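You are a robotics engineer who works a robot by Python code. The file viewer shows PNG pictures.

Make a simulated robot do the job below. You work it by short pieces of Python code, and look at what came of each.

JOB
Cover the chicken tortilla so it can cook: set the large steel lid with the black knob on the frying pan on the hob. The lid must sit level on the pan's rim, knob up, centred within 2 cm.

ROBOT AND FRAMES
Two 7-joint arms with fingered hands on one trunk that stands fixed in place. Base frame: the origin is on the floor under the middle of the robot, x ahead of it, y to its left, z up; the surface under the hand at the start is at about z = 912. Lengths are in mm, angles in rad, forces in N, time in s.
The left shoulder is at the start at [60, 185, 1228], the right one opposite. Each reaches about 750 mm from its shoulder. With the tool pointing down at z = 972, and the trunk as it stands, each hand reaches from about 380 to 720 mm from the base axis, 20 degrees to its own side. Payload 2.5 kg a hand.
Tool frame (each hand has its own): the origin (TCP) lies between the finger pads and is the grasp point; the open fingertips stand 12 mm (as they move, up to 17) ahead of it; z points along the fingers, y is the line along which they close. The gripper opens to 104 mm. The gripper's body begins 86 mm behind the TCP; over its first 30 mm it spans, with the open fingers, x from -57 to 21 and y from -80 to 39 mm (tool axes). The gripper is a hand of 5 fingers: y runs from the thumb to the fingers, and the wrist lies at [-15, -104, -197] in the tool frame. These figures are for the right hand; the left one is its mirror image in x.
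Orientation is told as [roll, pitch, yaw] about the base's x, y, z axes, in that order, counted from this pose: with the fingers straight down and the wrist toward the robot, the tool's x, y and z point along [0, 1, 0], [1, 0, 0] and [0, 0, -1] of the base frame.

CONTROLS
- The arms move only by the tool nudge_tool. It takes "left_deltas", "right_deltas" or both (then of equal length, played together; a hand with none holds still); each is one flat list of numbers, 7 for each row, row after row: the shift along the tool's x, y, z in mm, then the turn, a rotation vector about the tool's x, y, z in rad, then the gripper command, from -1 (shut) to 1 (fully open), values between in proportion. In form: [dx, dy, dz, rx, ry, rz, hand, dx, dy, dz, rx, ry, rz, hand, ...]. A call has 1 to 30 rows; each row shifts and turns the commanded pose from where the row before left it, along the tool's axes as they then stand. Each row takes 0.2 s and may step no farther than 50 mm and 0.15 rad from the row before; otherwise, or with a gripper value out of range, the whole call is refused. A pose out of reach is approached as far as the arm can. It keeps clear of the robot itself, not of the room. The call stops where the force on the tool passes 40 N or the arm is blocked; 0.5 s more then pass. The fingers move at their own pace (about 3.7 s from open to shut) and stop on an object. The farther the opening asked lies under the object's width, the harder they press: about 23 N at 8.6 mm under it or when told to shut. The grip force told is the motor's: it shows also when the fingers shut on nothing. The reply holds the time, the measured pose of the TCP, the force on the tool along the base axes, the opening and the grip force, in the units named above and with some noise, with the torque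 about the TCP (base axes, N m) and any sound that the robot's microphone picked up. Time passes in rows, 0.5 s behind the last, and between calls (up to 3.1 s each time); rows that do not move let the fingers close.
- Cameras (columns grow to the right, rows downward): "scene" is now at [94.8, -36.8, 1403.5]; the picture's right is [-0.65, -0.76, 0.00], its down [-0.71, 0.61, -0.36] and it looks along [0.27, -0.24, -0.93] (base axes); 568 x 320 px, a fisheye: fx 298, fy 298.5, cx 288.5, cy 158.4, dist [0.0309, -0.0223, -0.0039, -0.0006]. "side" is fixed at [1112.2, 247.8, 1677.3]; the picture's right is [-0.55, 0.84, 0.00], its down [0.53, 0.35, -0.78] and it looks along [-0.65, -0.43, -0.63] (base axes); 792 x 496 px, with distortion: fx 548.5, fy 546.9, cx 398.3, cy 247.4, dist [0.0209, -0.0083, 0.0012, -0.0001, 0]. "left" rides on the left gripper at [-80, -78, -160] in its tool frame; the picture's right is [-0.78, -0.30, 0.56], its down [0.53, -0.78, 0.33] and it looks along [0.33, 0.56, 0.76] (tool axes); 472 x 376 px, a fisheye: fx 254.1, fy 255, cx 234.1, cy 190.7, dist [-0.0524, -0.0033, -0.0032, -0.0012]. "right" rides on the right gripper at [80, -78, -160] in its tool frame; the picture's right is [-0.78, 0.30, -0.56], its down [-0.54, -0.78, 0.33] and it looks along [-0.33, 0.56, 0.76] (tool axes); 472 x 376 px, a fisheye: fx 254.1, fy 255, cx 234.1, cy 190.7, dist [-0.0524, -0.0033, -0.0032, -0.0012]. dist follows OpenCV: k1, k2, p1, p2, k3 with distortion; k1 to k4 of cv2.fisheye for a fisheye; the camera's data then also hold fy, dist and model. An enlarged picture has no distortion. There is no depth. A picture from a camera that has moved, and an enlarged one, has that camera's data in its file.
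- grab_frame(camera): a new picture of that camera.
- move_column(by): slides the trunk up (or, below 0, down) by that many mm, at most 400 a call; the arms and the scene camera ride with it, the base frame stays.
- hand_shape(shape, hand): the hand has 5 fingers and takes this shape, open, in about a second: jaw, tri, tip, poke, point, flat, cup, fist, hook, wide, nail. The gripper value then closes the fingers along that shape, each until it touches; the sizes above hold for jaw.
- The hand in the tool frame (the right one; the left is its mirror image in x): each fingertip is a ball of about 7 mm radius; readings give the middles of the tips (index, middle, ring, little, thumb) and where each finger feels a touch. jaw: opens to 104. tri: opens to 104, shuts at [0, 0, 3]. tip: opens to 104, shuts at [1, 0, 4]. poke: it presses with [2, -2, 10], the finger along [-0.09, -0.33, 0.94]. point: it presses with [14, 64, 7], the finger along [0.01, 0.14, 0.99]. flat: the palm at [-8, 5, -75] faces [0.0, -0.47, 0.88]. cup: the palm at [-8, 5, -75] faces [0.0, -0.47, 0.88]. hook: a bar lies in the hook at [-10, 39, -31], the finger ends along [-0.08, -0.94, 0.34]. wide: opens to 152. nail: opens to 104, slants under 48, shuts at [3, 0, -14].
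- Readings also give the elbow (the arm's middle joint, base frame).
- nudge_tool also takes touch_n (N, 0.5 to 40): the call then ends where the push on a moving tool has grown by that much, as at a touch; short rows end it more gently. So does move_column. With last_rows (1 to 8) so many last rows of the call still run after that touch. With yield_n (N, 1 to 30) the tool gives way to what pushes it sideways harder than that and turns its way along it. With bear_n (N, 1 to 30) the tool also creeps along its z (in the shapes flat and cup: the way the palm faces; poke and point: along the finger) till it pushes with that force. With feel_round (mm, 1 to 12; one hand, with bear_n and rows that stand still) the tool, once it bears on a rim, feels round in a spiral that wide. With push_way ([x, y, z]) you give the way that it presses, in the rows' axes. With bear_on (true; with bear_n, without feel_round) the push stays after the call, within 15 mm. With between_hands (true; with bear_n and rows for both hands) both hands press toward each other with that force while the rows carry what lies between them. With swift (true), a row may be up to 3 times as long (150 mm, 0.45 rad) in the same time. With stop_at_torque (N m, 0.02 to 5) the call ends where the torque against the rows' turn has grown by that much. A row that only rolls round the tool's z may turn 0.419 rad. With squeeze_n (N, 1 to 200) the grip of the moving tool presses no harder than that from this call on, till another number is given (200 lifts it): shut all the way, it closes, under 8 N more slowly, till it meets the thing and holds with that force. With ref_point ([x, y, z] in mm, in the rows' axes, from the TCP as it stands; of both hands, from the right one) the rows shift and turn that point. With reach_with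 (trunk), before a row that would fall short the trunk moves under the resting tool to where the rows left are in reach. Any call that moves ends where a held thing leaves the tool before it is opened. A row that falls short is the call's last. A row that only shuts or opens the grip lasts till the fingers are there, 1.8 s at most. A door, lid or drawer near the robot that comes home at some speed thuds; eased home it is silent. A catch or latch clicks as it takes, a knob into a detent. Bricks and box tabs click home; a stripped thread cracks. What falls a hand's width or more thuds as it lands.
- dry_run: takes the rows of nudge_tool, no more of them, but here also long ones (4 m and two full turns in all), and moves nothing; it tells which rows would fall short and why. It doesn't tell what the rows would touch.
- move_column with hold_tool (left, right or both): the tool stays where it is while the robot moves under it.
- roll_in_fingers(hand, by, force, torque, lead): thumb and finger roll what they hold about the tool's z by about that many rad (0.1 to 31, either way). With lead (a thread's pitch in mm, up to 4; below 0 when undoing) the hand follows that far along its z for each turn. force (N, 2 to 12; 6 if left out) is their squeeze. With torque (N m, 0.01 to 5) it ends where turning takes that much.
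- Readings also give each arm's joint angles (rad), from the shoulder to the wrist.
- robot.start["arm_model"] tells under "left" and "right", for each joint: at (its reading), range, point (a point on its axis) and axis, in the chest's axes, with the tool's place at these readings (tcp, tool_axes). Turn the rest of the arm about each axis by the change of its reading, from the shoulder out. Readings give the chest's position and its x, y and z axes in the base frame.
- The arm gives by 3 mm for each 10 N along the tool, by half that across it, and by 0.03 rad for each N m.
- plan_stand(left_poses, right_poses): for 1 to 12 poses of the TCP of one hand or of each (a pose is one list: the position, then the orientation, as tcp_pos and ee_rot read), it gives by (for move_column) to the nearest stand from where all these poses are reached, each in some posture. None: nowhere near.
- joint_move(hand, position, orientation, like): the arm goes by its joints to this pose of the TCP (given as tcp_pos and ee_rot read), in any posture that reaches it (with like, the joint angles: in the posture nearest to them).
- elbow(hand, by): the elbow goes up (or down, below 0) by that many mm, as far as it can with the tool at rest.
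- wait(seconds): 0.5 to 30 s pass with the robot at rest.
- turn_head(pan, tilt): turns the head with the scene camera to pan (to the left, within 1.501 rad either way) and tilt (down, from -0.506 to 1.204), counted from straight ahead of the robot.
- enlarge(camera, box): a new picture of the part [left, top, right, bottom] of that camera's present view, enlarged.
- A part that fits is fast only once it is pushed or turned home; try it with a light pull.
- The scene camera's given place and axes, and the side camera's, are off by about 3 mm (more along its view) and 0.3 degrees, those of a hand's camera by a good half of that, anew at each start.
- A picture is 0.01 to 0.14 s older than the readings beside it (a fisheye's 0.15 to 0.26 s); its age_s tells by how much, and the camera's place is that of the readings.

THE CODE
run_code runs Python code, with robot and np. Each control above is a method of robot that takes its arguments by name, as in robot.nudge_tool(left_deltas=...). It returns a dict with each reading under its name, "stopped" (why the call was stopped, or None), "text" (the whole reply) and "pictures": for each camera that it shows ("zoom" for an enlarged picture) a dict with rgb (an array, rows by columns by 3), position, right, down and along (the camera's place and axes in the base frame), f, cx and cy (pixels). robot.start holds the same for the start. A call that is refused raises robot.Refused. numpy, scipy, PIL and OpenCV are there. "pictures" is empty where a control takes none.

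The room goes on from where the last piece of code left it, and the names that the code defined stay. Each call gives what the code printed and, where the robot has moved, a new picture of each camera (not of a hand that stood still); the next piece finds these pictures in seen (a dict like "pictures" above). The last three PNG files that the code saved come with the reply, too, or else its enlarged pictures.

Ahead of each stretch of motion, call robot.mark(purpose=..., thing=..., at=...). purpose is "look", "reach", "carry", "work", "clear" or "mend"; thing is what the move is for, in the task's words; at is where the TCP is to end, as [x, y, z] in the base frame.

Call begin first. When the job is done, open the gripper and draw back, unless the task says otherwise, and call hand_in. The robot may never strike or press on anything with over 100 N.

Request:
begin()

```text
The code runs in /workdir/runs/start0.
time: 0.0
left_tcp_pos: [473.4, 289.0, 1141.7]
left_ee_rot: [0.0, 0.002, -0.001]
left_force: [1.1, -0.3, -0.5]
left_ft_torque: [-0.03, -0.01, -0.01]
left_finger_gap: 103.4
left_grip_force: 0.1
left_shape: jaw
left_fingertips: [[-5.2, 58.4, 3.2], [11.0, 59.3, 3.7], [28.4, 60.1, -1.0], [42.9, 57.2, -18.5], [-0.7, -59.7, 1.5]]
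left_joint angles: [1.419, 1.189, -0.951, 1.852, 1.271, -1.515, 0.583]
left_elbow: [176.3, 426.7, 1224.8]
right_tcp_pos: [245.5, -358.7, 1161.8]
right_ee_rot: [-0.001, 0.003, 0.0]
right_force: [0.6, 0.3, 0.4]
right_ft_torque: [0.0, -0.01, -0.01]
right_finger_gap: 104.0
right_grip_force: 0.1
right_shape: jaw
right_fingertips: [[6.1, 58.1, 2.7], [-11.0, 59.1, 3.6], [-27.9, 58.7, -1.3], [-43.2, 56.8, -18.3], [-0.5, -58.9, 1.1]]
right_joint angles: [1.335, 2.316, -0.838, 2.335, 1.99, -1.203, 0.155]
right_elbow: [-101.3, -394.8, 1281.8]
trunk travel left (down, up): [-783.0, 67.0]
chest position: [2.3, 0.3, 1228.0]
chest axes: [[1.0, -0.0002, -0.0018], [0.0002, 1.0, 0.0001], [0.0018, -0.0001, 1.0]]
head pan, tilt: [-0.712, 1.201]
at 0 s; pictures: scene, right, left, side
```

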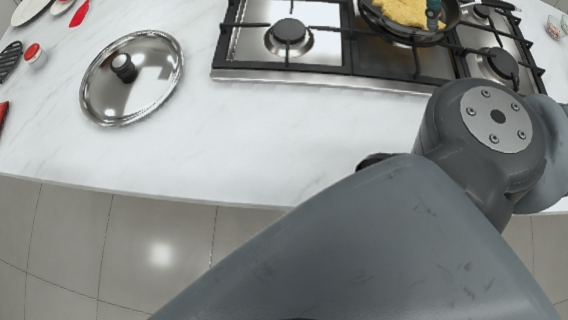

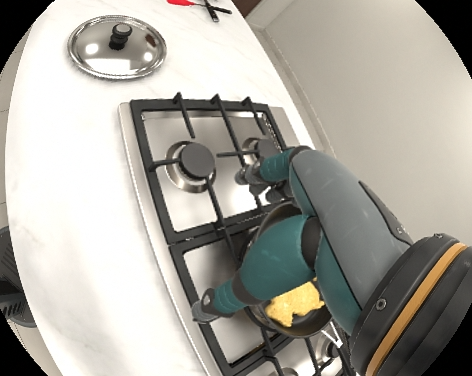

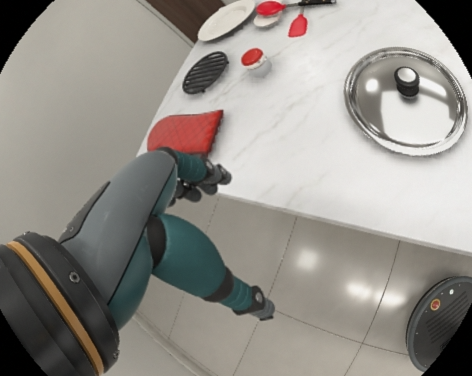

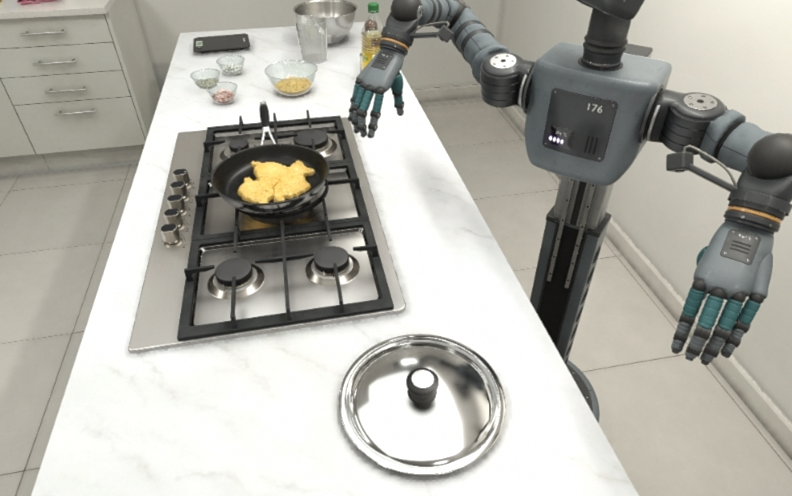

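```python
import cv2, json
from PIL import Image
S=robot.start
print(S.keys())
for k,p in S['pictures'].items():
    print(k,{a:(b if a!='rgb' else b.shape) for a,b in p.items()})
print(S['arm_model'])
z1=robot.enlarge(camera='side',box=[325,320,525,490])
z2=robot.enlarge(camera='side',box=[190,90,350,240])
z3=robot.enlarge(camera='scene',box=[65,15,205,140])
for z in (z1,z2,z3):
    print({a:(b if a!='rgb' else b.shape) for a,b in z['pictures']['zoom'].items()})
```

```text
dict_keys(['stopped', 'text', 'time', 'left_tcp_pos', 'left_ee_rot', 'left_force', 'left_ft_torque', 'left_finger_gap', 'left_grip_force', 'left_shape', 'left_fingertips', 'left_joint angles', 'left_elbow', 'right_tcp_pos', 'right_ee_rot', 'right_force', 'right_ft_torque', 'right_finger_gap', 'right_grip_force', 'right_shape', 'right_fingertips', 'right_joint angles', 'right_elbow', 'trunk travel left (down, up)', 'chest position', 'chest axes', 'head pan, tilt', 'pictures', 'arm_model'])
scene {'position': array([  94.8,  -36.8, 1403.5]), 'right': array([-0.6541, -0.7564,  0.0011]), 'down': array([-0.7057,  0.6097, -0.361 ]), 'along': array([ 0.2724, -0.2369, -0.9326]), 'f': 298.0, 'cx': 288.5, 'cy': 158.4, 'fy': 298.5, 'dist': array([ 0.0309, -0.0223, -0.0039, -0.0006]), 'model': 'fisheye', 'age_s': 0.215, 'rgb': (320, 568, 3)}
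right {'position': array([ 169. , -279.1, 1323.1]), 'right': array([ 0.2965, -0.7751,  0.558 ]), 'down': array([-0.7767, -0.5357, -0.3313]), 'along': array([ 0.5556, -0.3353, -0.7608]), 'f': 254.1, 'cx': 234.1, 'cy': 190.7, 'fy': 255.0, 'dist': array([-0.0524, -0.0033, -0.0032, -0.0012]), 'model': 'fisheye', 'age_s': 0.212, 'rgb': (376, 472, 3)}
left {'position': array([ 395.4,  210.6, 1301.5]), 'right': array([-0.2954, -0.7775, -0.5551]), 'down': array([-0.7783,  0.5329, -0.3321]), 'along': array([ 0.5541,  0.3339, -0.7625]), 'f': 254.1, 'cx': 234.1, 'cy': 190.7, 'fy': 255.0, 'dist': array([-0.0524, -0.0033, -0.0032, -0.0012]), 'model': 'fisheye', 'age_s': 0.181, 'rgb': (376, 472, 3)}
side {'position': array([1112.2,  247.8, 1677.3]), 'right': array([-0.55  ,  0.8352,  0.    ]), 'down': array([ 0.525 ,  0.3458, -0.7777]), 'along': array([-0.6495, -0.4277, -0.6286]), 'f': 548.5, 'cx': 398.3, 'cy': 247.4, 'fy': 546.9, 'dist': array([ 0.0209, -0.0083,  0.0012, -0.0001,  0.    ]), 'model': 'radial', 'age_s': 0.029, 'rgb': (496, 792, 3)}
{'left': {'at': [1.41878, 1.1877, -0.95173, 1.85179, 1.27095, -1.51425, 0.58346], 'range': [[-1.15192, 2.96706], [-0.40143, 2.56563], [-2.56563, 2.56563], [0.03491, 2.51327], [-2.86234, 2.86234], [-2.00713, 2.00713], [-3.00197, 3.00197]], 'point': [[57.8, 124.9, 0.0], [57.8, 185.1, 0.0], [87.8, 260.3, -4.5], [174.3, 429.5, -5.9], [243.0, 400.8, 33.0], [364.1, 305.5, 112.4], [397.3, 305.5, 68.6]], 'axis': [[0.0, -1.0, 0.0001], [0.1497, 0.0001, 0.9887], [-0.3696, -0.9275, 0.0561], [0.4102, -0.217, -0.8858], [-0.6986, 0.5496, -0.4582], [-0.439, -0.8348, -0.3322], [-0.6037, 0.0002, 0.7972]], 'slides': [False, False, False, False, False, False, False], 'tcp': [469.1, 290.4, -84.6], 'tool_axes': [[-0.0003, 1.0, -0.0005], [1.0, 0.0003, 0.0024], [0.0024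, -0.0005, -1.0]]}, 'right': {'at': [1.33553, 2.31553, -0.83828, 2.33473, 1.98933, -1.20306, 0.15551], 'range': [[-1.15192, 2.96706], [-0.40143, 2.56563], [-2.56563, 2.56563], [0.03491, 2.51327], [-2.86234, 2.86234], [-2.00713, 2.00713], [-3.00197, 3.00197]], 'point': [[57.8, -124.7, 0.1], [57.8, -184.9, 0.1], [4.4, -244.4, 12.8], [-106.5, -393.5, 52.9], [-28.8, -399.2, 84.5], [136.2, -374.1, 131.3], [169.5, -374.1, 87.5]], 'axis': [[0.0, -1.0, 0.0001], [-0.2313, -0.0001, -0.9729], [-0.6593, -0.7353, 0.1569], [-0.3064, 0.4533, 0.837], [0.9519, 0.1449, 0.27], [0.1235, -0.9878, 0.0947], [0.6039, -0.0009, -0.797]], 'slides': [False, False, False, False, False, False, False], 'tcp': [241.2, -359.3, -65.7], 'tool_axes': [[0.0, 1.0, -0.0011], [1.0, 0.0, 0.0026], [0.0026, -0.0011, -1.0]]}}
{'position': array([1112.2,  247.8, 1677.3]), 'right': array([-0.55  ,  0.8352,  0.    ]), 'down': array([ 0.525 ,  0.3458, -0.7777]), 'along': array([-0.6495, -0.4277, -0.6286]), 'f': 1613.5, 'cx': 317.6, 'cy': -213.9, 'age_s': 0.029, 'rgb': (498, 792, 3)}
{'position': array([1112.2,  247.8, 1677.3]), 'right': array([-0.55  ,  0.8352,  0.    ]), 'down': array([ 0.525 ,  0.3458, -0.7777]), 'along': array([-0.6495, -0.4277, -0.6286]), 'f': 1817.8, 'cx': 820.0, 'cy': 522.8, 'age_s': 0.029, 'rgb': (498, 792, 3)}
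{'position': array([  94.8,  -36.8, 1403.5]), 'right': array([-0.6541, -0.7564,  0.0011]), 'down': array([-0.7057,  0.6097, -0.361 ]), 'along': array([ 0.2724, -0.2369, -0.9326]), 'f': 769.6, 'cx': 788.9, 'cy': 560.9, 'age_s': 0.215, 'rgb': (568, 568, 3)}
at 0 s; pictures: 002_zoom.png, 003_zoom.png, 004_zoom.png
```

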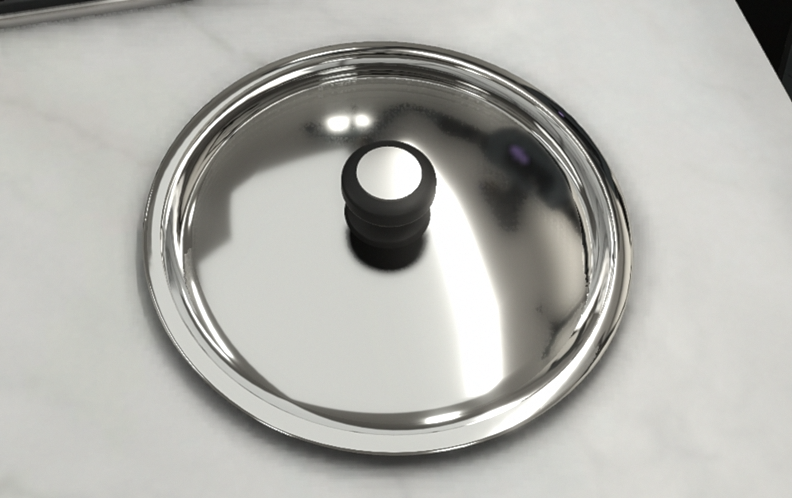

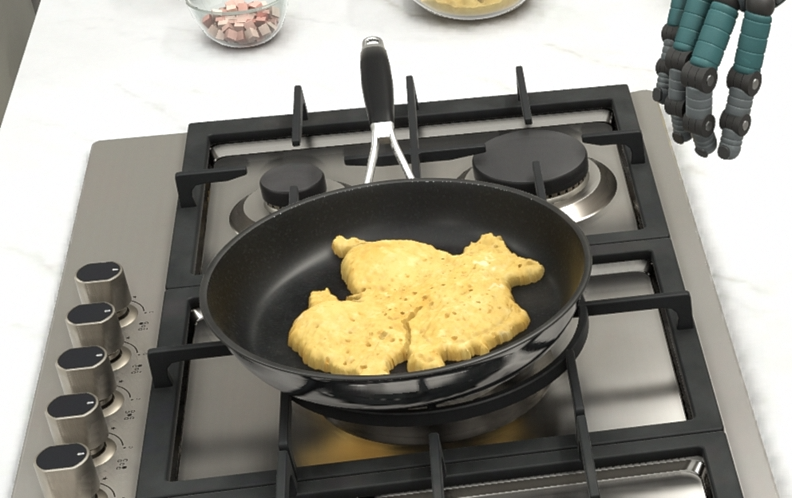

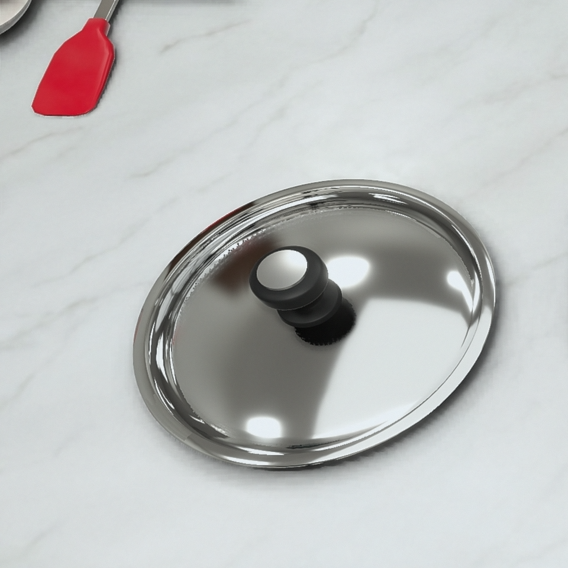

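```python
def ray(p,u,v):
    f=p['f']; fy=p.get('fy',f)
    K=np.array([[f,0,p['cx']],[0,fy,p['cy']],[0,0,1.]])
    pt=np.array([[[u,v]]],float)
    if p.get('model')=='fisheye':
        x,y=cv2.fisheye.undistortPoints(pt,K,np.array(p['dist'],float))[0,0]
    elif 'dist' in p:
        x,y=cv2.undistortPoints(pt,K,np.array(p['dist'],float))[0,0]
    else:
        x,y=(u-p['cx'])/f,(v-p['cy'])/fy
    d=x*np.array(p['right'])+y*np.array(p['down'])+np.array(p['along'])
    return np.array(p['position'],float),d/np.linalg.norm(d)
def proj(p,X):
    X=np.atleast_2d(np.array(X,float))-p['position']
    c=np.stack([X@p['right'],X@p['down'],X@p['along']],1)
    f=p['f']; fy=p.get('fy',f)
    K=np.array([[f,0,p['cx']],[0,fy,p['cy']],[0,0,1.]])
    if p.get('model')=='fisheye':
        return cv2.fisheye.projectPoints(c[None],np.zeros(3),np.zeros(3),K,np.array(p['dist'],float))[0][0]
    return cv2.projectPoints(c,np.zeros(3),np.zeros(3),K,np.array(p.get('dist',np.zeros(5)),float))[0][:,0]
def tri(rs):
    A=np.zeros((3,3));b=np.zeros(3)
    for o,d in rs:
        M=np.eye(3)-np.outer(d,d);A+=M;b+=M@o
    X=np.linalg.solve(A,b)
    return X,[np.linalg.norm(np.cross(X-o,d)) for o,d in rs]
def onz(r,z):
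    o,d=r; return o+d*(z-o[2])/d[2]
Z1,Z2,Z3=[z['pictures']['zoom'] for z in (z1,z2,z3)]
P=S['pictures']
print(tri([ray(Z1,388.5,172.5),ray(Z3,281.5,269.5)]))
print(tri([ray(Z1,388.5,172.5),ray(Z3,281.5,269.5),ray(P['left'],406,75),ray(P['right'],122,28)]))
z4=robot.enlarge(camera='left',box=[335,35,472,165])
z5=robot.enlarge(camera='right',box=[60,5,180,90])
z6=robot.enlarge(camera='right',box=[215,185,365,350])
Z4,Z5,Z6=[z['pictures']['zoom'] for z in (z4,z5,z6)]
```

```text
(array([631.95293039, -20.9248551 , 963.24599732]), [np.float64(1.2965748110728454), np.float64(1.2965748110728232)])
(array([633.58594444, -20.45676732, 964.14588302]), [np.float64(1.4719631202477124), np.float64(2.26431884280399), np.float64(2.145365304410214), np.float64(0.13509066826589253)])
at 0 s; pictures: 005_zoom.png, 006_zoom.png, 007_zoom.png
```

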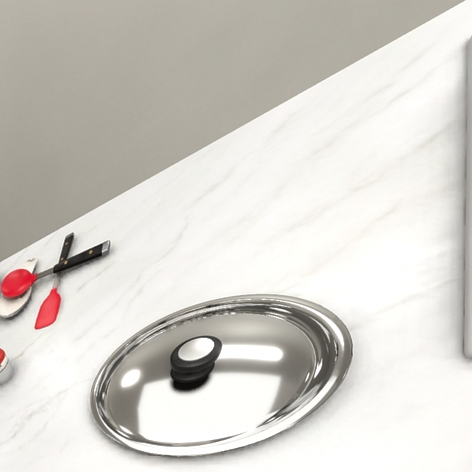

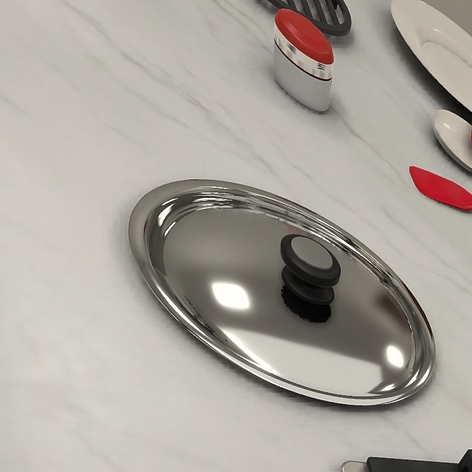

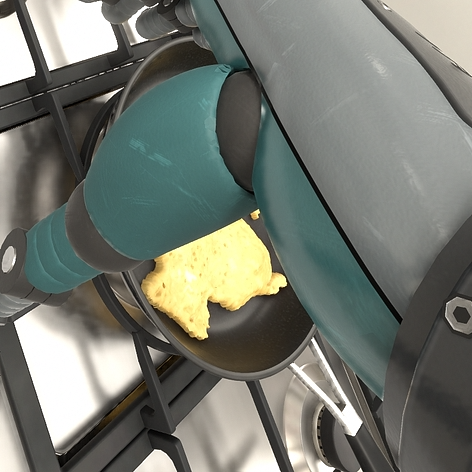

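```python
from scipy.optimize import least_squares
z7=robot.enlarge(camera='scene',box=[345,0,475,60]);Z7=z7['pictures']['zoom']
print(tri([ray(Z1,388.5,172.5),ray(Z3,281.5,269.5),ray(Z4,196.5,348.5),ray(Z5,312.5,253)]))
def fitc(obs,x0):
    def res(x):
        r=[]
        for p,pts in obs:
            for u,v in pts:
                X=onz(ray(p,u,v),x[2]); r.append(np.hypot(X[0]-x[0],X[1]-x[1])-x[3])
        return np.array(r)
    s=least_squares(res,x0); return s.x,np.round(s.fun,1)
lid=[(Z1,[(388,42),(143,245),(633,245),(388,455),(200,118),(562,104),(213,381),(573,377)]),
     (Z3,[(133,345),(497,295),(350,179),(270,468),(193,243),(440,405)]),
     (Z4,[(90,405),(353,352),(265,293),(180,457)]),
     (Z5,[(128,225),(436,365),(200,179),(365,405)])]
print(fitc(lid,[630,-20,920,120]))
pan=[(Z2,[(200,297),(592,255),(420,179),(360,380),(262,217),(545,201),(260,361),(530,338)]),
     (Z6,[(240,380),(160,340),(314,335),(125,95),(170,43)])]
print(fitc(pan,[400,-400,1000,120]))
for z in (980,990,1000,1010,1020):
    pts=np.array([onz(ray(Z2,*q),z) for q in pan[0][1]])
    s=least_squares(lambda x:np.hypot(pts[:,0]-x[0],pts[:,1]-x[1])-x[2],[400,-400,120]);print(z,s.x,np.round(s.fun,1))
```

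```text
(array([633.53234647, -21.66914774, 964.8137732 ]), [np.float64(0.37459423035716516), np.float64(3.2763517269602107), np.float64(1.5502226455147037), np.float64(1.9049389349304158)])
(array([631.64801678, -21.66232647, 918.73825627, 135.90821243]), array([-1.4,  0.7,  0.2,  1.3, -3.8,  1.2, -1.5, -3.6,  1.5,  0.4, -2.5,
        2.3, -3.4,  1.9,  1.8, -1.5,  4.5, -1.6, -1.4,  4.7,  2. , -2. ]))
(array([ 342.1904127 , -620.67755652, 1003.23716882,  136.58943783]), array([-1.3,  2.3, -2.1,  1.8,  0.1,  0.6, -1.2,  1.6, -2.8, -0.5,  4.4,
       -4. ,  1.2]))
980 [ 315.43184129 -648.83534742  141.47830101] [-0.2  0.7 -1.5  0.9  1.7 -0.  -1.3 -0.3]
990 [ 326.85831711 -635.97667329  139.4493565 ] [-0.1  0.7 -1.4  0.9  1.6 -0.  -1.3 -0.3]
1000 [ 338.28479309 -623.11799921  137.42041198] [-0.1  0.7 -1.4  0.9  1.6 -0.  -1.3 -0.3]
1010 [ 349.71126899 -610.25932508  135.39146746] [-0.1  0.7 -1.4  0.8  1.6 -0.  -1.3 -0.3]
1020 [ 361.13774456 -597.40065088  133.36252295] [-0.1  0.7 -1.4  0.8  1.6 -0.  -1.2 -0.3]
at 0 s; pictures: 008_zoom.png
```

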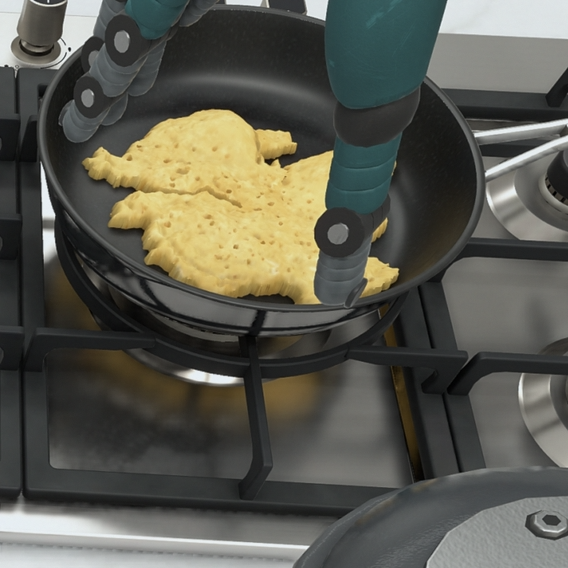

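```python
pan=[(Z2,[(200,297),(592,255),(420,179),(360,380),(262,217),(545,201),(260,361),(530,338)]),
     (Z6,[(240,380),(160,340),(314,335),(125,95),(170,43)]),
     (Z7,[(38,135),(486,185),(290,311),(250,6),(100,247),(430,277),(66,62),(450,101),(200,298)])]
xp,r=fitc(pan,[400,-400,1000,120]);print(xp,r)
print(fitc([pan[0],pan[2]],[400,-400,1000,120]))
def circ(c,r,n=120):
    t=np.linspace(0,2*np.pi,n);return np.stack([c[0]+r*np.cos(t),c[1]+r*np.sin(t),c[2]+0*t],1)
def over(p,circs,name,sc=2):
    im=cv2.resize(p['rgb'],None,fx=sc,fy=sc,interpolation=cv2.INTER_CUBIC)
    for c,r in circs:
        for q in proj(p,circ(c,r)):
            cv2.circle(im,(int(round((q[0]+.5)*sc-.5)),int(round((q[1]+.5)*sc-.5))),1,(255,0,0),-1)
    Image.fromarray(im).save(name)
over(Z2,[(xp[:3],xp[3])],'a.png');over(Z7,[(xp[:3],xp[3])],'b.png')
zk=robot.enlarge(camera='side',box=[392,355,452,425]);ZK=zk['pictures']['zoom']
Image.fromarray(ZK['rgb']).save('c.png');print({a:b for a,b in ZK.items() if a!='rgb'})
for yl in (0,0.3,0.6,0.9):
  for yp in (0,-0.5,-1.0):
    try:
        print(yl,yp,robot.plan_stand(right_poses=[[633,-21,952,0,0,yl],[633,-21,1100,0,0,yl],[342,-620,1100,0,0,yp],[342,-620,1040,0,0,yp]])['text'])
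    except Exception as e: print(e)
```

```text
[ 342.08472801 -618.34262252 1002.6218804   136.44352273] [ 0.6  0.7  0.5 -0.1  3.5  1.  -1.7 -1.3 -2.  -1.6  7.2 -6.5 -0.2  2.4
 -2.7  0.6 -2.6  4.5 -1.4  1.1 -5.   3.2]
(array([ 342.47084963, -615.81075632, 1003.3792153 ,  136.33707156]), array([ 2. , -0.9,  1. , -0.6,  5. ,  0.2, -1.3, -2.9,  0.6, -1.3,  0.1,
       -2.3,  2.9, -0.9, -0.3, -3.5,  2.1]))
{'position': array([1112.2,  247.8, 1677.3]), 'right': array([-0.55  ,  0.8352,  0.    ]), 'down': array([ 0.525 ,  0.3458, -0.7777]), 'along': array([-0.6495, -0.4277, -0.6286]), 'f': 3914.6, 'cx': 227.0, 'cy': -768.8, 'age_s': 0.029}
0 0 by: 0.0
0 -0.5 by: 0.0
0 -1.0 by: 0.0
0.3 0 by: 0.0
0.3 -0.5 by: 0.0
0.3 -1.0 by: 0.0
0.6 0 by: None
0.6 -0.5 by: None
0.6 -1.0 by: None
0.9 0 by: None
0.9 -0.5 by: None
0.9 -1.0 by: None
at 0 s; pictures: scene, side, a.png, b.png, c.png
```

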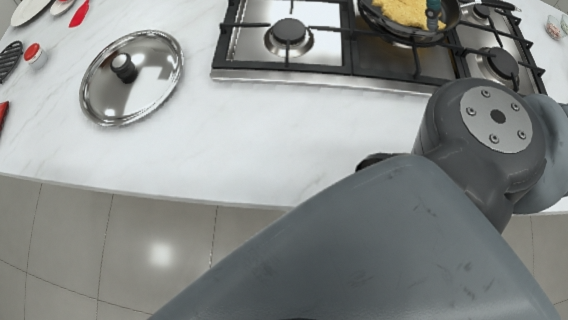

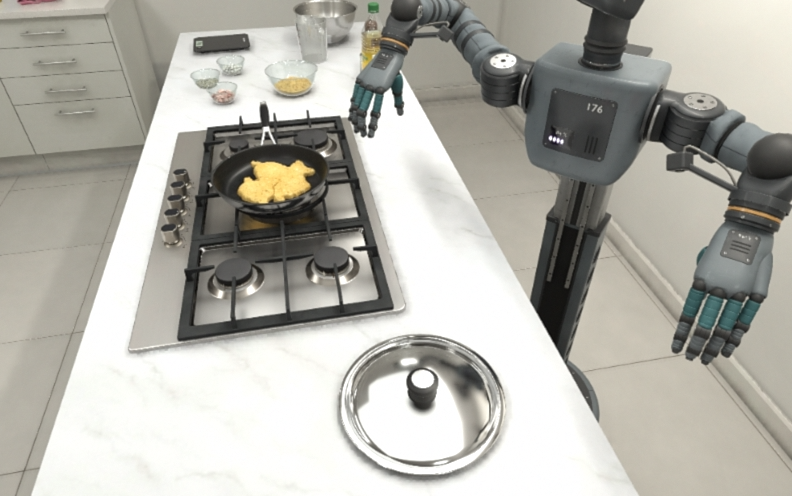

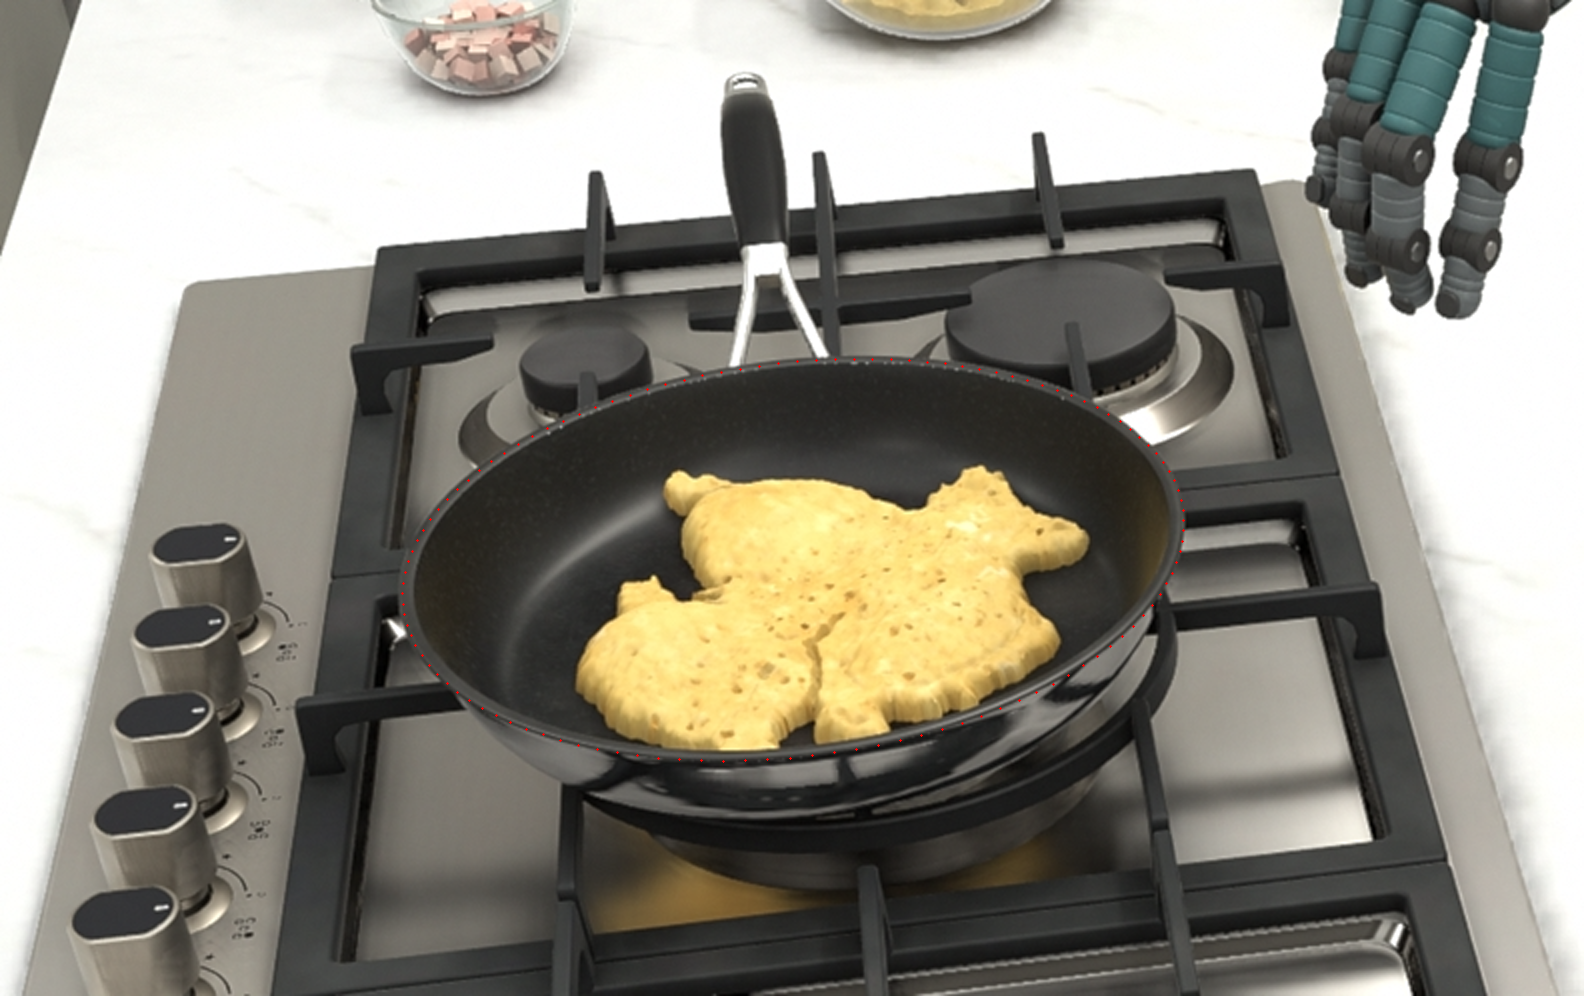

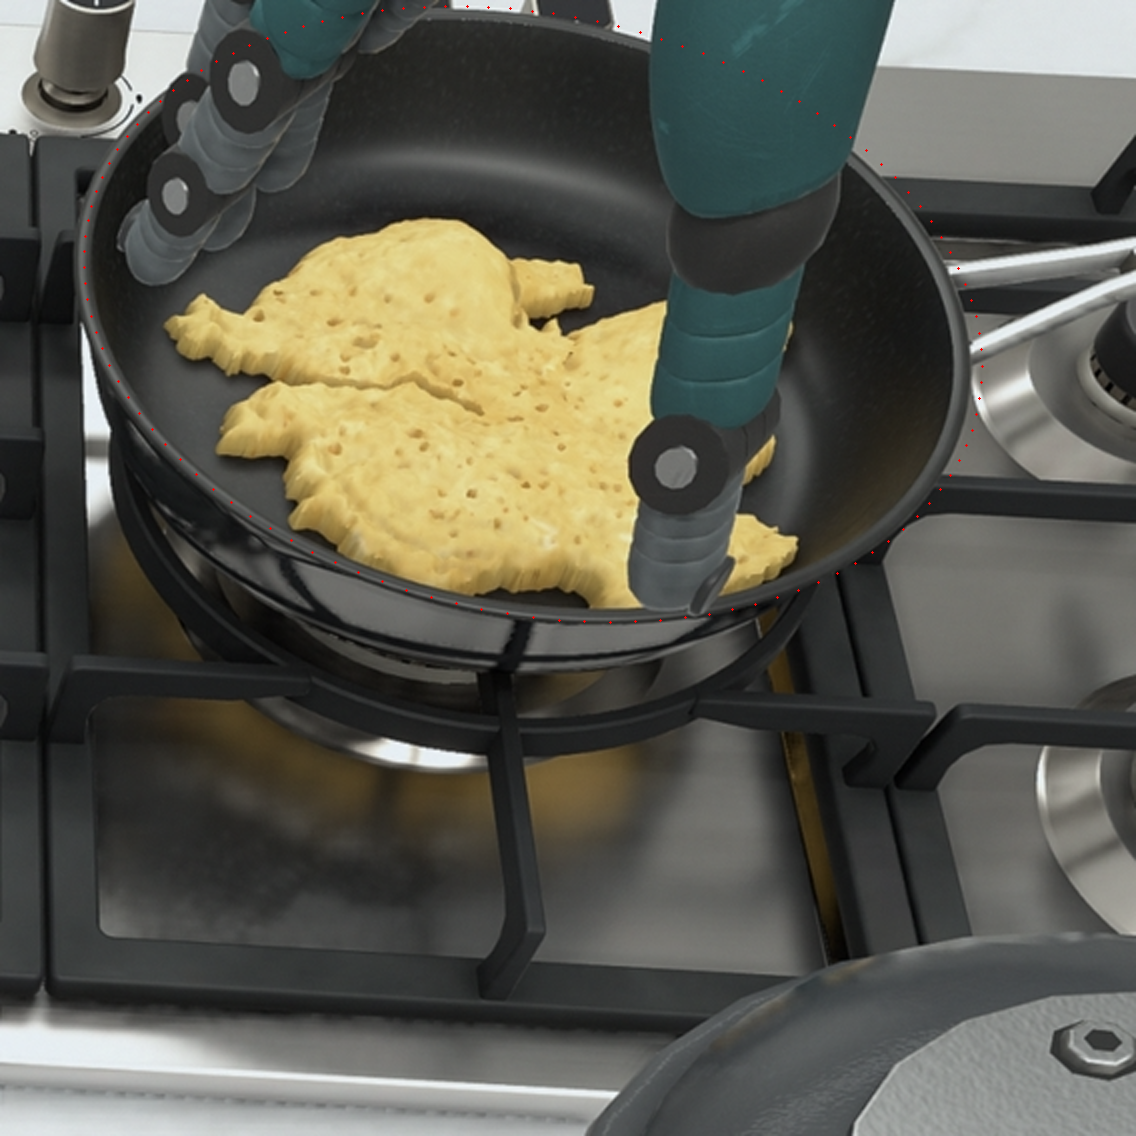

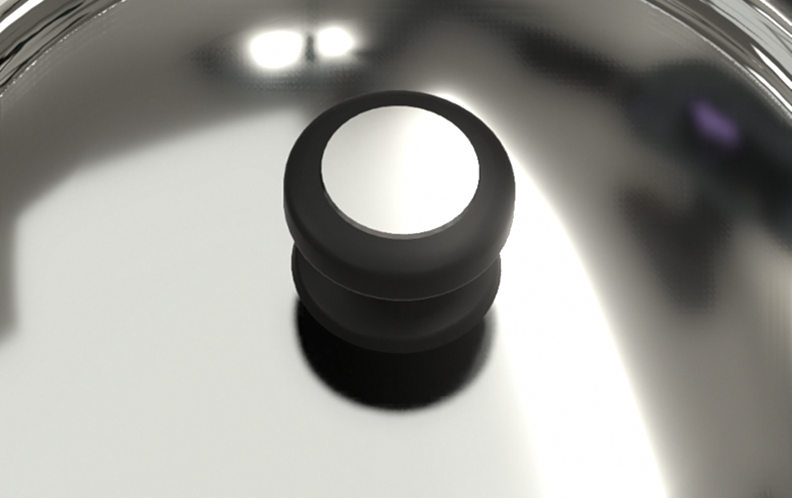

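```python
zk2=robot.enlarge(camera='right',box=[103,15,141,55]);ZK2=zk2['pictures']['zoom']
zk3=robot.enlarge(camera='scene',box=[103,45,145,88]);ZK3=zk3['pictures']['zoom']
for p in (ZK2,ZK3): print({a:b for a,b in p.items() if a!='rgb'})
for ob in pan:
  for z in (995,1003,1010,1020):
    pts=np.array([onz(ray(ob[0],*q),z) for q in ob[1]])
    s=least_squares(lambda x:np.hypot(pts[:,0]-x[0],pts[:,1]-x[1])-x[2],[340,-620,130]);print(z,s.x.round(1),np.round(s.fun,1))
```

```text
{'position': array([ 169. , -279.1, 1323.1]), 'right': array([ 0.2965, -0.7751,  0.558 ]), 'down': array([-0.7767, -0.5357, -0.3313]), 'along': array([ 0.5556, -0.3353, -0.7608]), 'f': 1261.3, 'cx': 994.3, 'cy': 1281.2, 'age_s': 0.212}
{'position': array([  94.8,  -36.8, 1403.5]), 'right': array([-0.6541, -0.7564,  0.0011]), 'down': array([-0.7057,  0.6097, -0.361 ]), 'along': array([ 0.2724, -0.2369, -0.9326]), 'f': 2118.9, 'cx': 1641.3, 'cy': 1044.9, 'age_s': 0.215}
995 [ 332.6 -629.5  138.4] [-0.1  0.7 -1.4  0.9  1.6 -0.  -1.3 -0.3]
1003 [ 341.7 -619.3  136.8] [-0.1  0.7 -1.4  0.9  1.6 -0.  -1.3 -0.3]
1010 [ 349.7 -610.3  135.4] [-0.1  0.7 -1.4  0.8  1.6 -0.  -1.3 -0.3]
1020 [ 361.1 -597.4  133.4] [-0.1  0.7 -1.4  0.8  1.6 -0.  -1.2 -0.3]
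995 [ 349.9 -634.2  141.7] [-2.5  2.6  0.7 -1.6  0.9]
1003 [ 345.5 -625.5  138.3] [-2.4  2.5  0.7 -1.6  0.9]
1010 [ 341.6 -618.   135.2] [-2.4  2.4  0.6 -1.6  0.8]
1020 [ 336.1 -607.1  130.9] [-2.3  2.4  0.6 -1.5  0.8]
995 [ 347.7 -625.3  138.5] [-0.6  0.8 -1.   0.3  1.  -0.4 -0.3 -0.5  0.5]
1003 [ 342.7 -613.8  135.8] [-0.6  0.8 -1.   0.3  1.  -0.4 -0.3 -0.5  0.5]
1010 [ 338.4 -603.7  133.4] [-0.6  0.8 -1.   0.3  1.  -0.4 -0.3 -0.5  0.5]
1020 [ 332.2 -589.3  130. ] [-0.6  0.8 -0.9  0.3  1.  -0.4 -0.3 -0.4  0.5]
at 0 s; pictures: 023_zoom.png, 024_zoom.png
```

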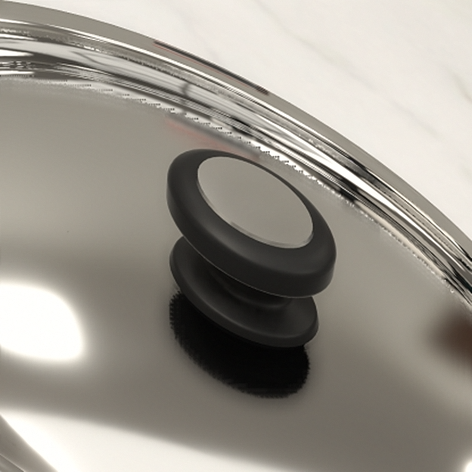

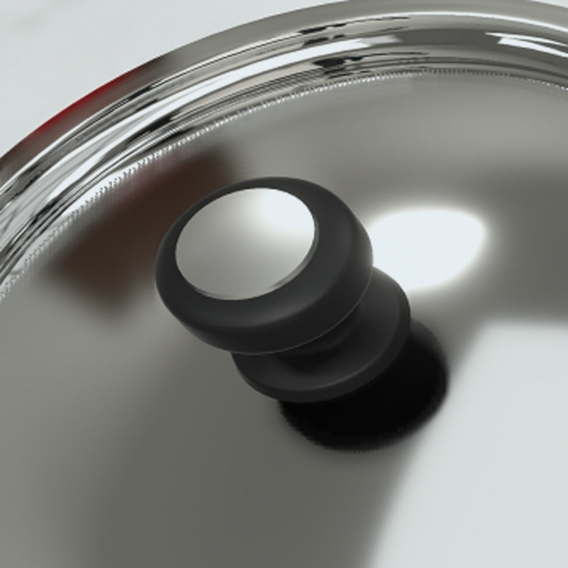

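```python
def prof(p,top,pts,ztop=964):
    c=onz(ray(p,*top),ztop)
    def res(x):
        return [np.hypot(*(onz(ray(p,*q),x[0])[:2]-c[:2]))-x[1] for q in pts]
    s=least_squares(res,[950,25]);return c.round(1),s.x.round(1),s.fun.round(1)
print('head low',prof(ZK3,(245,243),[(158,295),(200,343),(250,354),(310,342),(355,308),(373,268)]))
print('flange',prof(ZK3,(245,243),[(232,355),(260,392),(305,402),(360,387),(400,352),(411,315),(395,280)]))
print('head low',prof(ZK2,(255,201),[(168,205),(200,253),(245,285),(295,298),(325,288)]))
print('flange',prof(ZK2,(255,201),[(170,262),(195,305),(240,336),(290,347),(319,322)]))
print('head low',prof(ZK,(400,170),[(286,215),(330,278),(400,300),(470,278),(513,215)]))
print('flange',prof(ZK,(400,170),[(292,265),(330,330),(400,352),(465,330),(501,270)]))
from scipy.spatial.transform import Rotation as Rot
R0=np.array([[0,1,0],[1,0,0],[0,0,-1.]]).T
def Rof(e): return Rot.from_euler('xyz',e).as_matrix()@R0
def rows(p0,Rc,way):
    out=[];p=np.array(p0,float)
    for q,Rn,g in way:
        q=np.array(q,float)
        out+=list(Rc.T@(q-p))+list(Rot.from_matrix(Rc.T@Rn).as_rotvec())+[g]
        p,Rc=q,Rn
    return [float(x) for x in out]
p0=np.array(S['right_tcp_pos']);Rs=Rof(S['right_ee_rot'])
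for yl,yp in ((0,0),(0,-0.5),(0.2,-0.6),(0,-0.9),(-0.3,-0.7)):
    way=[([633,-21,1060],Rof([0,0,yl]),1),([633,-21,950],Rof([0,0,yl]),1),([633,-21,1080],Rof([0,0,yl]),1),([520,-330,1100],Rof([0,0,(yl+yp)/2]),1),([342,-618,1100],Rof([0,0,yp]),1),([342,-618,1030],Rof([0,0,yp]),1)]
    print(yl,yp,robot.dry_run(right_deltas=rows(p0,Rs,way))['text'])
```

```text
head low (array([630.2, -19.8, 964. ]), array([953.8,  27.8]), array([ 0.6, -1.1, -0.5,  0.7,  0.6, -0.3]))
flange (array([630.2, -19.8, 964. ]), array([930.,  24.]), array([-0.1, -0.4, -0.3, -0.1,  0.3,  0.3,  0.3]))
head low (array([636.6, -21.1, 964. ]), array([950.8,  25.4]), array([-0.1, -0.6,  0.3,  0.2,  0.3]))
flange (array([636.6, -21.1, 964. ]), array([929.9,  24.2]), array([-0.7, -0.4,  0.2,  0.3,  0.5]))
head low (array([632.7, -21.6, 964. ]), array([952.1,  25.7]), array([-0.1,  0. ,  0.3, -0.4,  0.2]))
flange (array([632.7, -21.6, 964. ]), array([930.2,  23.9]), array([-0.1,  0. ,  0.2, -0.3,  0.2]))
0 0 every row is in reach
right fingertips at the last pose, as now bent (base frame): [[399.0, -613.0, 1028.0], [400.0, -630.0, 1027.0], [400.0, -647.0, 1031.0], [398.0, -662.0, 1050.0], [282.0, -619.0, 1028.0]]
0 -0.5 every row is in reach
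right fingertips at the last pose, as now bent (base frame): [[395.0, -641.0, 1028.0], [388.0, -657.0, 1027.0], [379.0, -672.0, 1031.0], [370.0, -684.0, 1050.0], [289.0, -591.0, 1028.0]]
0.2 -0.6 every row is in reach
right fingertips at the last pose, as now bent (base frame): [[392.0, -647.0, 1028.0], [384.0, -661.0, 1027.0], [374.0, -675.0, 1031.0], [364.0, -686.0, 1050.0], [292.0, -585.0, 1028.0]]
0 -0.9 every row is in reach
right fingertips at the last pose, as now bent (base frame): [[382.0, -661.0, 1028.0], [369.0, -672.0, 1027.0], [356.0, -682.0, 1031.0], [343.0, -690.0, 1050.0], [304.0, -573.0, 1029.0]]
-0.3 -0.7 every row is in reach
right fingertips at the last pose, as now bent (base frame): [[389.0, -652.0, 1028.0], [379.0, -665.0, 1027.0], [368.0, -678.0, 1031.0], [357.0, -688.0, 1050.0], [296.0, -581.0, 1029.0]]
at 0 s; pictures: scene, side
```

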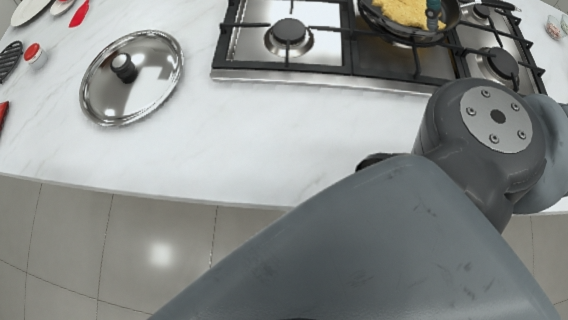

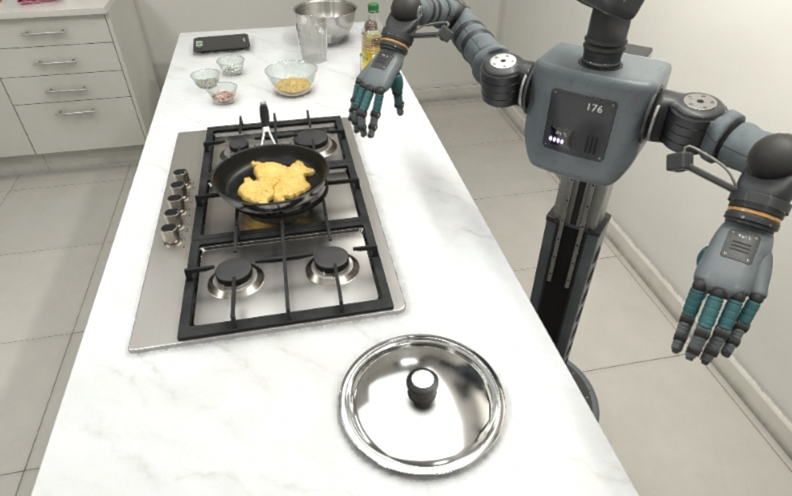

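```python
from scipy.spatial.transform import Slerp
from math import comb
def bez(ctrl,n=400):
    ctrl=np.array(ctrl,float);k=len(ctrl)-1;t=np.linspace(0,1,n)[:,None]
    return sum(comb(k,i)*t**i*(1-t)**(k-i)*ctrl[i] for i in range(k+1))
def sample(curve,Ra,Rb,ga,gb,n,ramp=3):
    s=np.r_[0,np.cumsum(np.linalg.norm(np.diff(curve,axis=0),axis=1))]
    w=np.array([min(1,(i+1)/(ramp+1),(n-i)/(ramp+1)) for i in range(n)]);u=np.minimum(np.cumsum(w)/w.sum(),1)
    sl=Slerp([0,1],Rot.from_matrix([Ra,Rb]))
    return [([np.interp(x*s[-1],s,curve[:,j]) for j in range(3)],sl(x).as_matrix(),ga+(gb-ga)*x) for x in u]
def show(r):
    print('\n'.join(l for l in r['text'].split('\n') if not l.startswith('left')))
robot.mark(purpose='reach',thing='black knob of the large steel lid',at=[633,-21,951])
r=robot.hand_shape(shape='tri',hand='right');show(r)
p0=np.array(r['right_tcp_pos']);Rs=Rof(r['right_ee_rot'])
Rg=Rof([0,0,0])
way=sample(bez([p0,[480,-220,1160],[633,-21,1140],[633,-21,1015]]),Rs,Rg,1,0.6,17)
d=rows(p0,Rs,way);print(np.linalg.norm(np.reshape(d,(-1,7))[:,:3],axis=1).round())
t=robot.dry_run(right_deltas=d)['text'];print(t)
if t.startswith('every'):
    r=robot.nudge_tool(right_deltas=d);show(r)
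```

```text
time: 0.9
right_tcp_pos: [245.3, -358.9, 1161.6]
right_ee_rot: [-0.001, 0.003, 0.0]
right_force: [-0.5, -0.5, -0.7]
right_ft_torque: [-0.01, -0.03, -0.02]
right_finger_gap: 102.3
right_grip_force: 0.0
right_shape: tri
right_fingertips: [[9.2, 58.3, 3.4], [-8.7, 58.5, 3.9], [-25.8, -8.4, -49.8], [-36.1, -9.5, -56.1], [-0.5, -58.9, 1.1]]
right_joint angles: [1.335, 2.316, -0.84, 2.334, 1.99, -1.204, 0.155]
right_elbow: [-101.3, -394.8, 1281.8]
trunk travel left (down, up): [-783.0, 67.0]
chest position: [2.2, 0.2, 1228.0]
chest axes: [[1.0, 0.0001, -0.0017], [-0.0001, 1.0, 0.0001], [0.0017, -0.0001, 1.0]]
head pan, tilt: [-0.712, 1.201]
[10. 21. 31. 41. 41. 41. 41. 41. 41. 41. 41. 41. 41. 41. 31. 20. 10.]
every row is in reach
right fingertips at the last pose, as now bent (base frame): [[690.0, -13.0, 1014.0], [691.0, -31.0, 1013.0], [624.0, -47.0, 1067.0], [623.0, -58.0, 1073.0], [573.0, -22.0, 1014.0]]
time: 6.0
right_tcp_pos: [631.7, -22.8, 1017.1]
right_ee_rot: [-0.003, 0.003, -0.001]
right_force: [-0.4, -0.5, -0.4]
right_ft_torque: [0.01, 0.0, -0.01]
right_finger_gap: 83.1
right_grip_force: 0.1
right_shape: tri
right_fingertips: [[8.5, 49.0, 4.8], [-8.5, 49.0, 3.6], [-24.8, -7.1, -55.1], [-36.6, -7.5, -61.3], [-0.3, -50.2, 3.0]]
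right_joint angles: [1.318, 0.099, -1.084, 0.946, 0.653, -1.292, 0.75]
right_elbow: [323.4, -189.4, 1174.0]
right joints allow a turn about the tool's z of: [0.524, -0.873]
trunk travel left (down, up): [-783.0, 67.0]
chest position: [4.9, 1.5, 1231.2]
chest axes: [[1.0, 0.0, -0.0043], [0.0, 1.0, -0.0014], [0.0043, 0.0014, 1.0]]
head pan, tilt: [-0.712, 1.201]
at 6 s; pictures: scene, right, side
```

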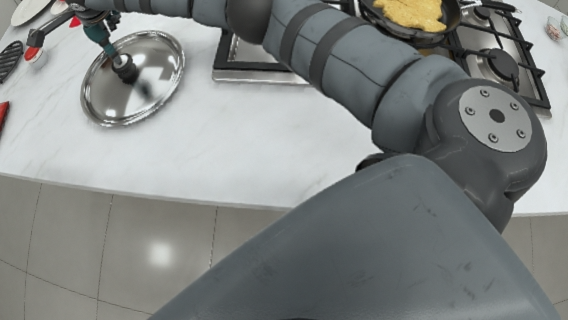

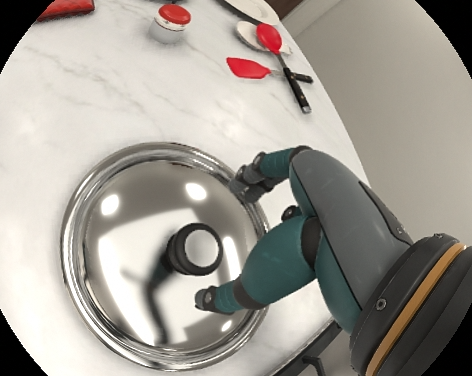

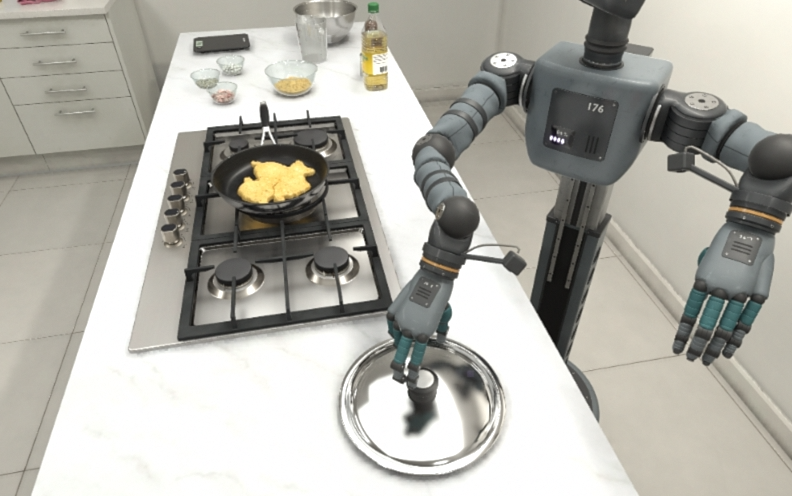

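```python
A=robot.enlarge(camera='right',box=[155,205,245,295])['pictures']['zoom']
B=robot.enlarge(camera='scene',box=[345,0,475,60])['pictures']['zoom']
C=robot.enlarge(camera='side',box=[370,310,470,420])['pictures']['zoom']
K=np.array([633,-21,964.])
over(A,[(K,17.5),(K-[0,0,12],25.7),(K-[0,0,34],24)],'a.png')
over(B,[(xp[:3],xp[3])],'b.png')
Rn=Rof(r['right_ee_rot']);pn=np.array(r['right_tcp_pos'])
tips=[pn+Rn@np.array(t) for t in r['right_fingertips']]
over(C,[(t,7) for t in tips]+[(K,17.5)],'c.png')
```

```text
at 6 s; pictures: a.png, b.png, c.png
```

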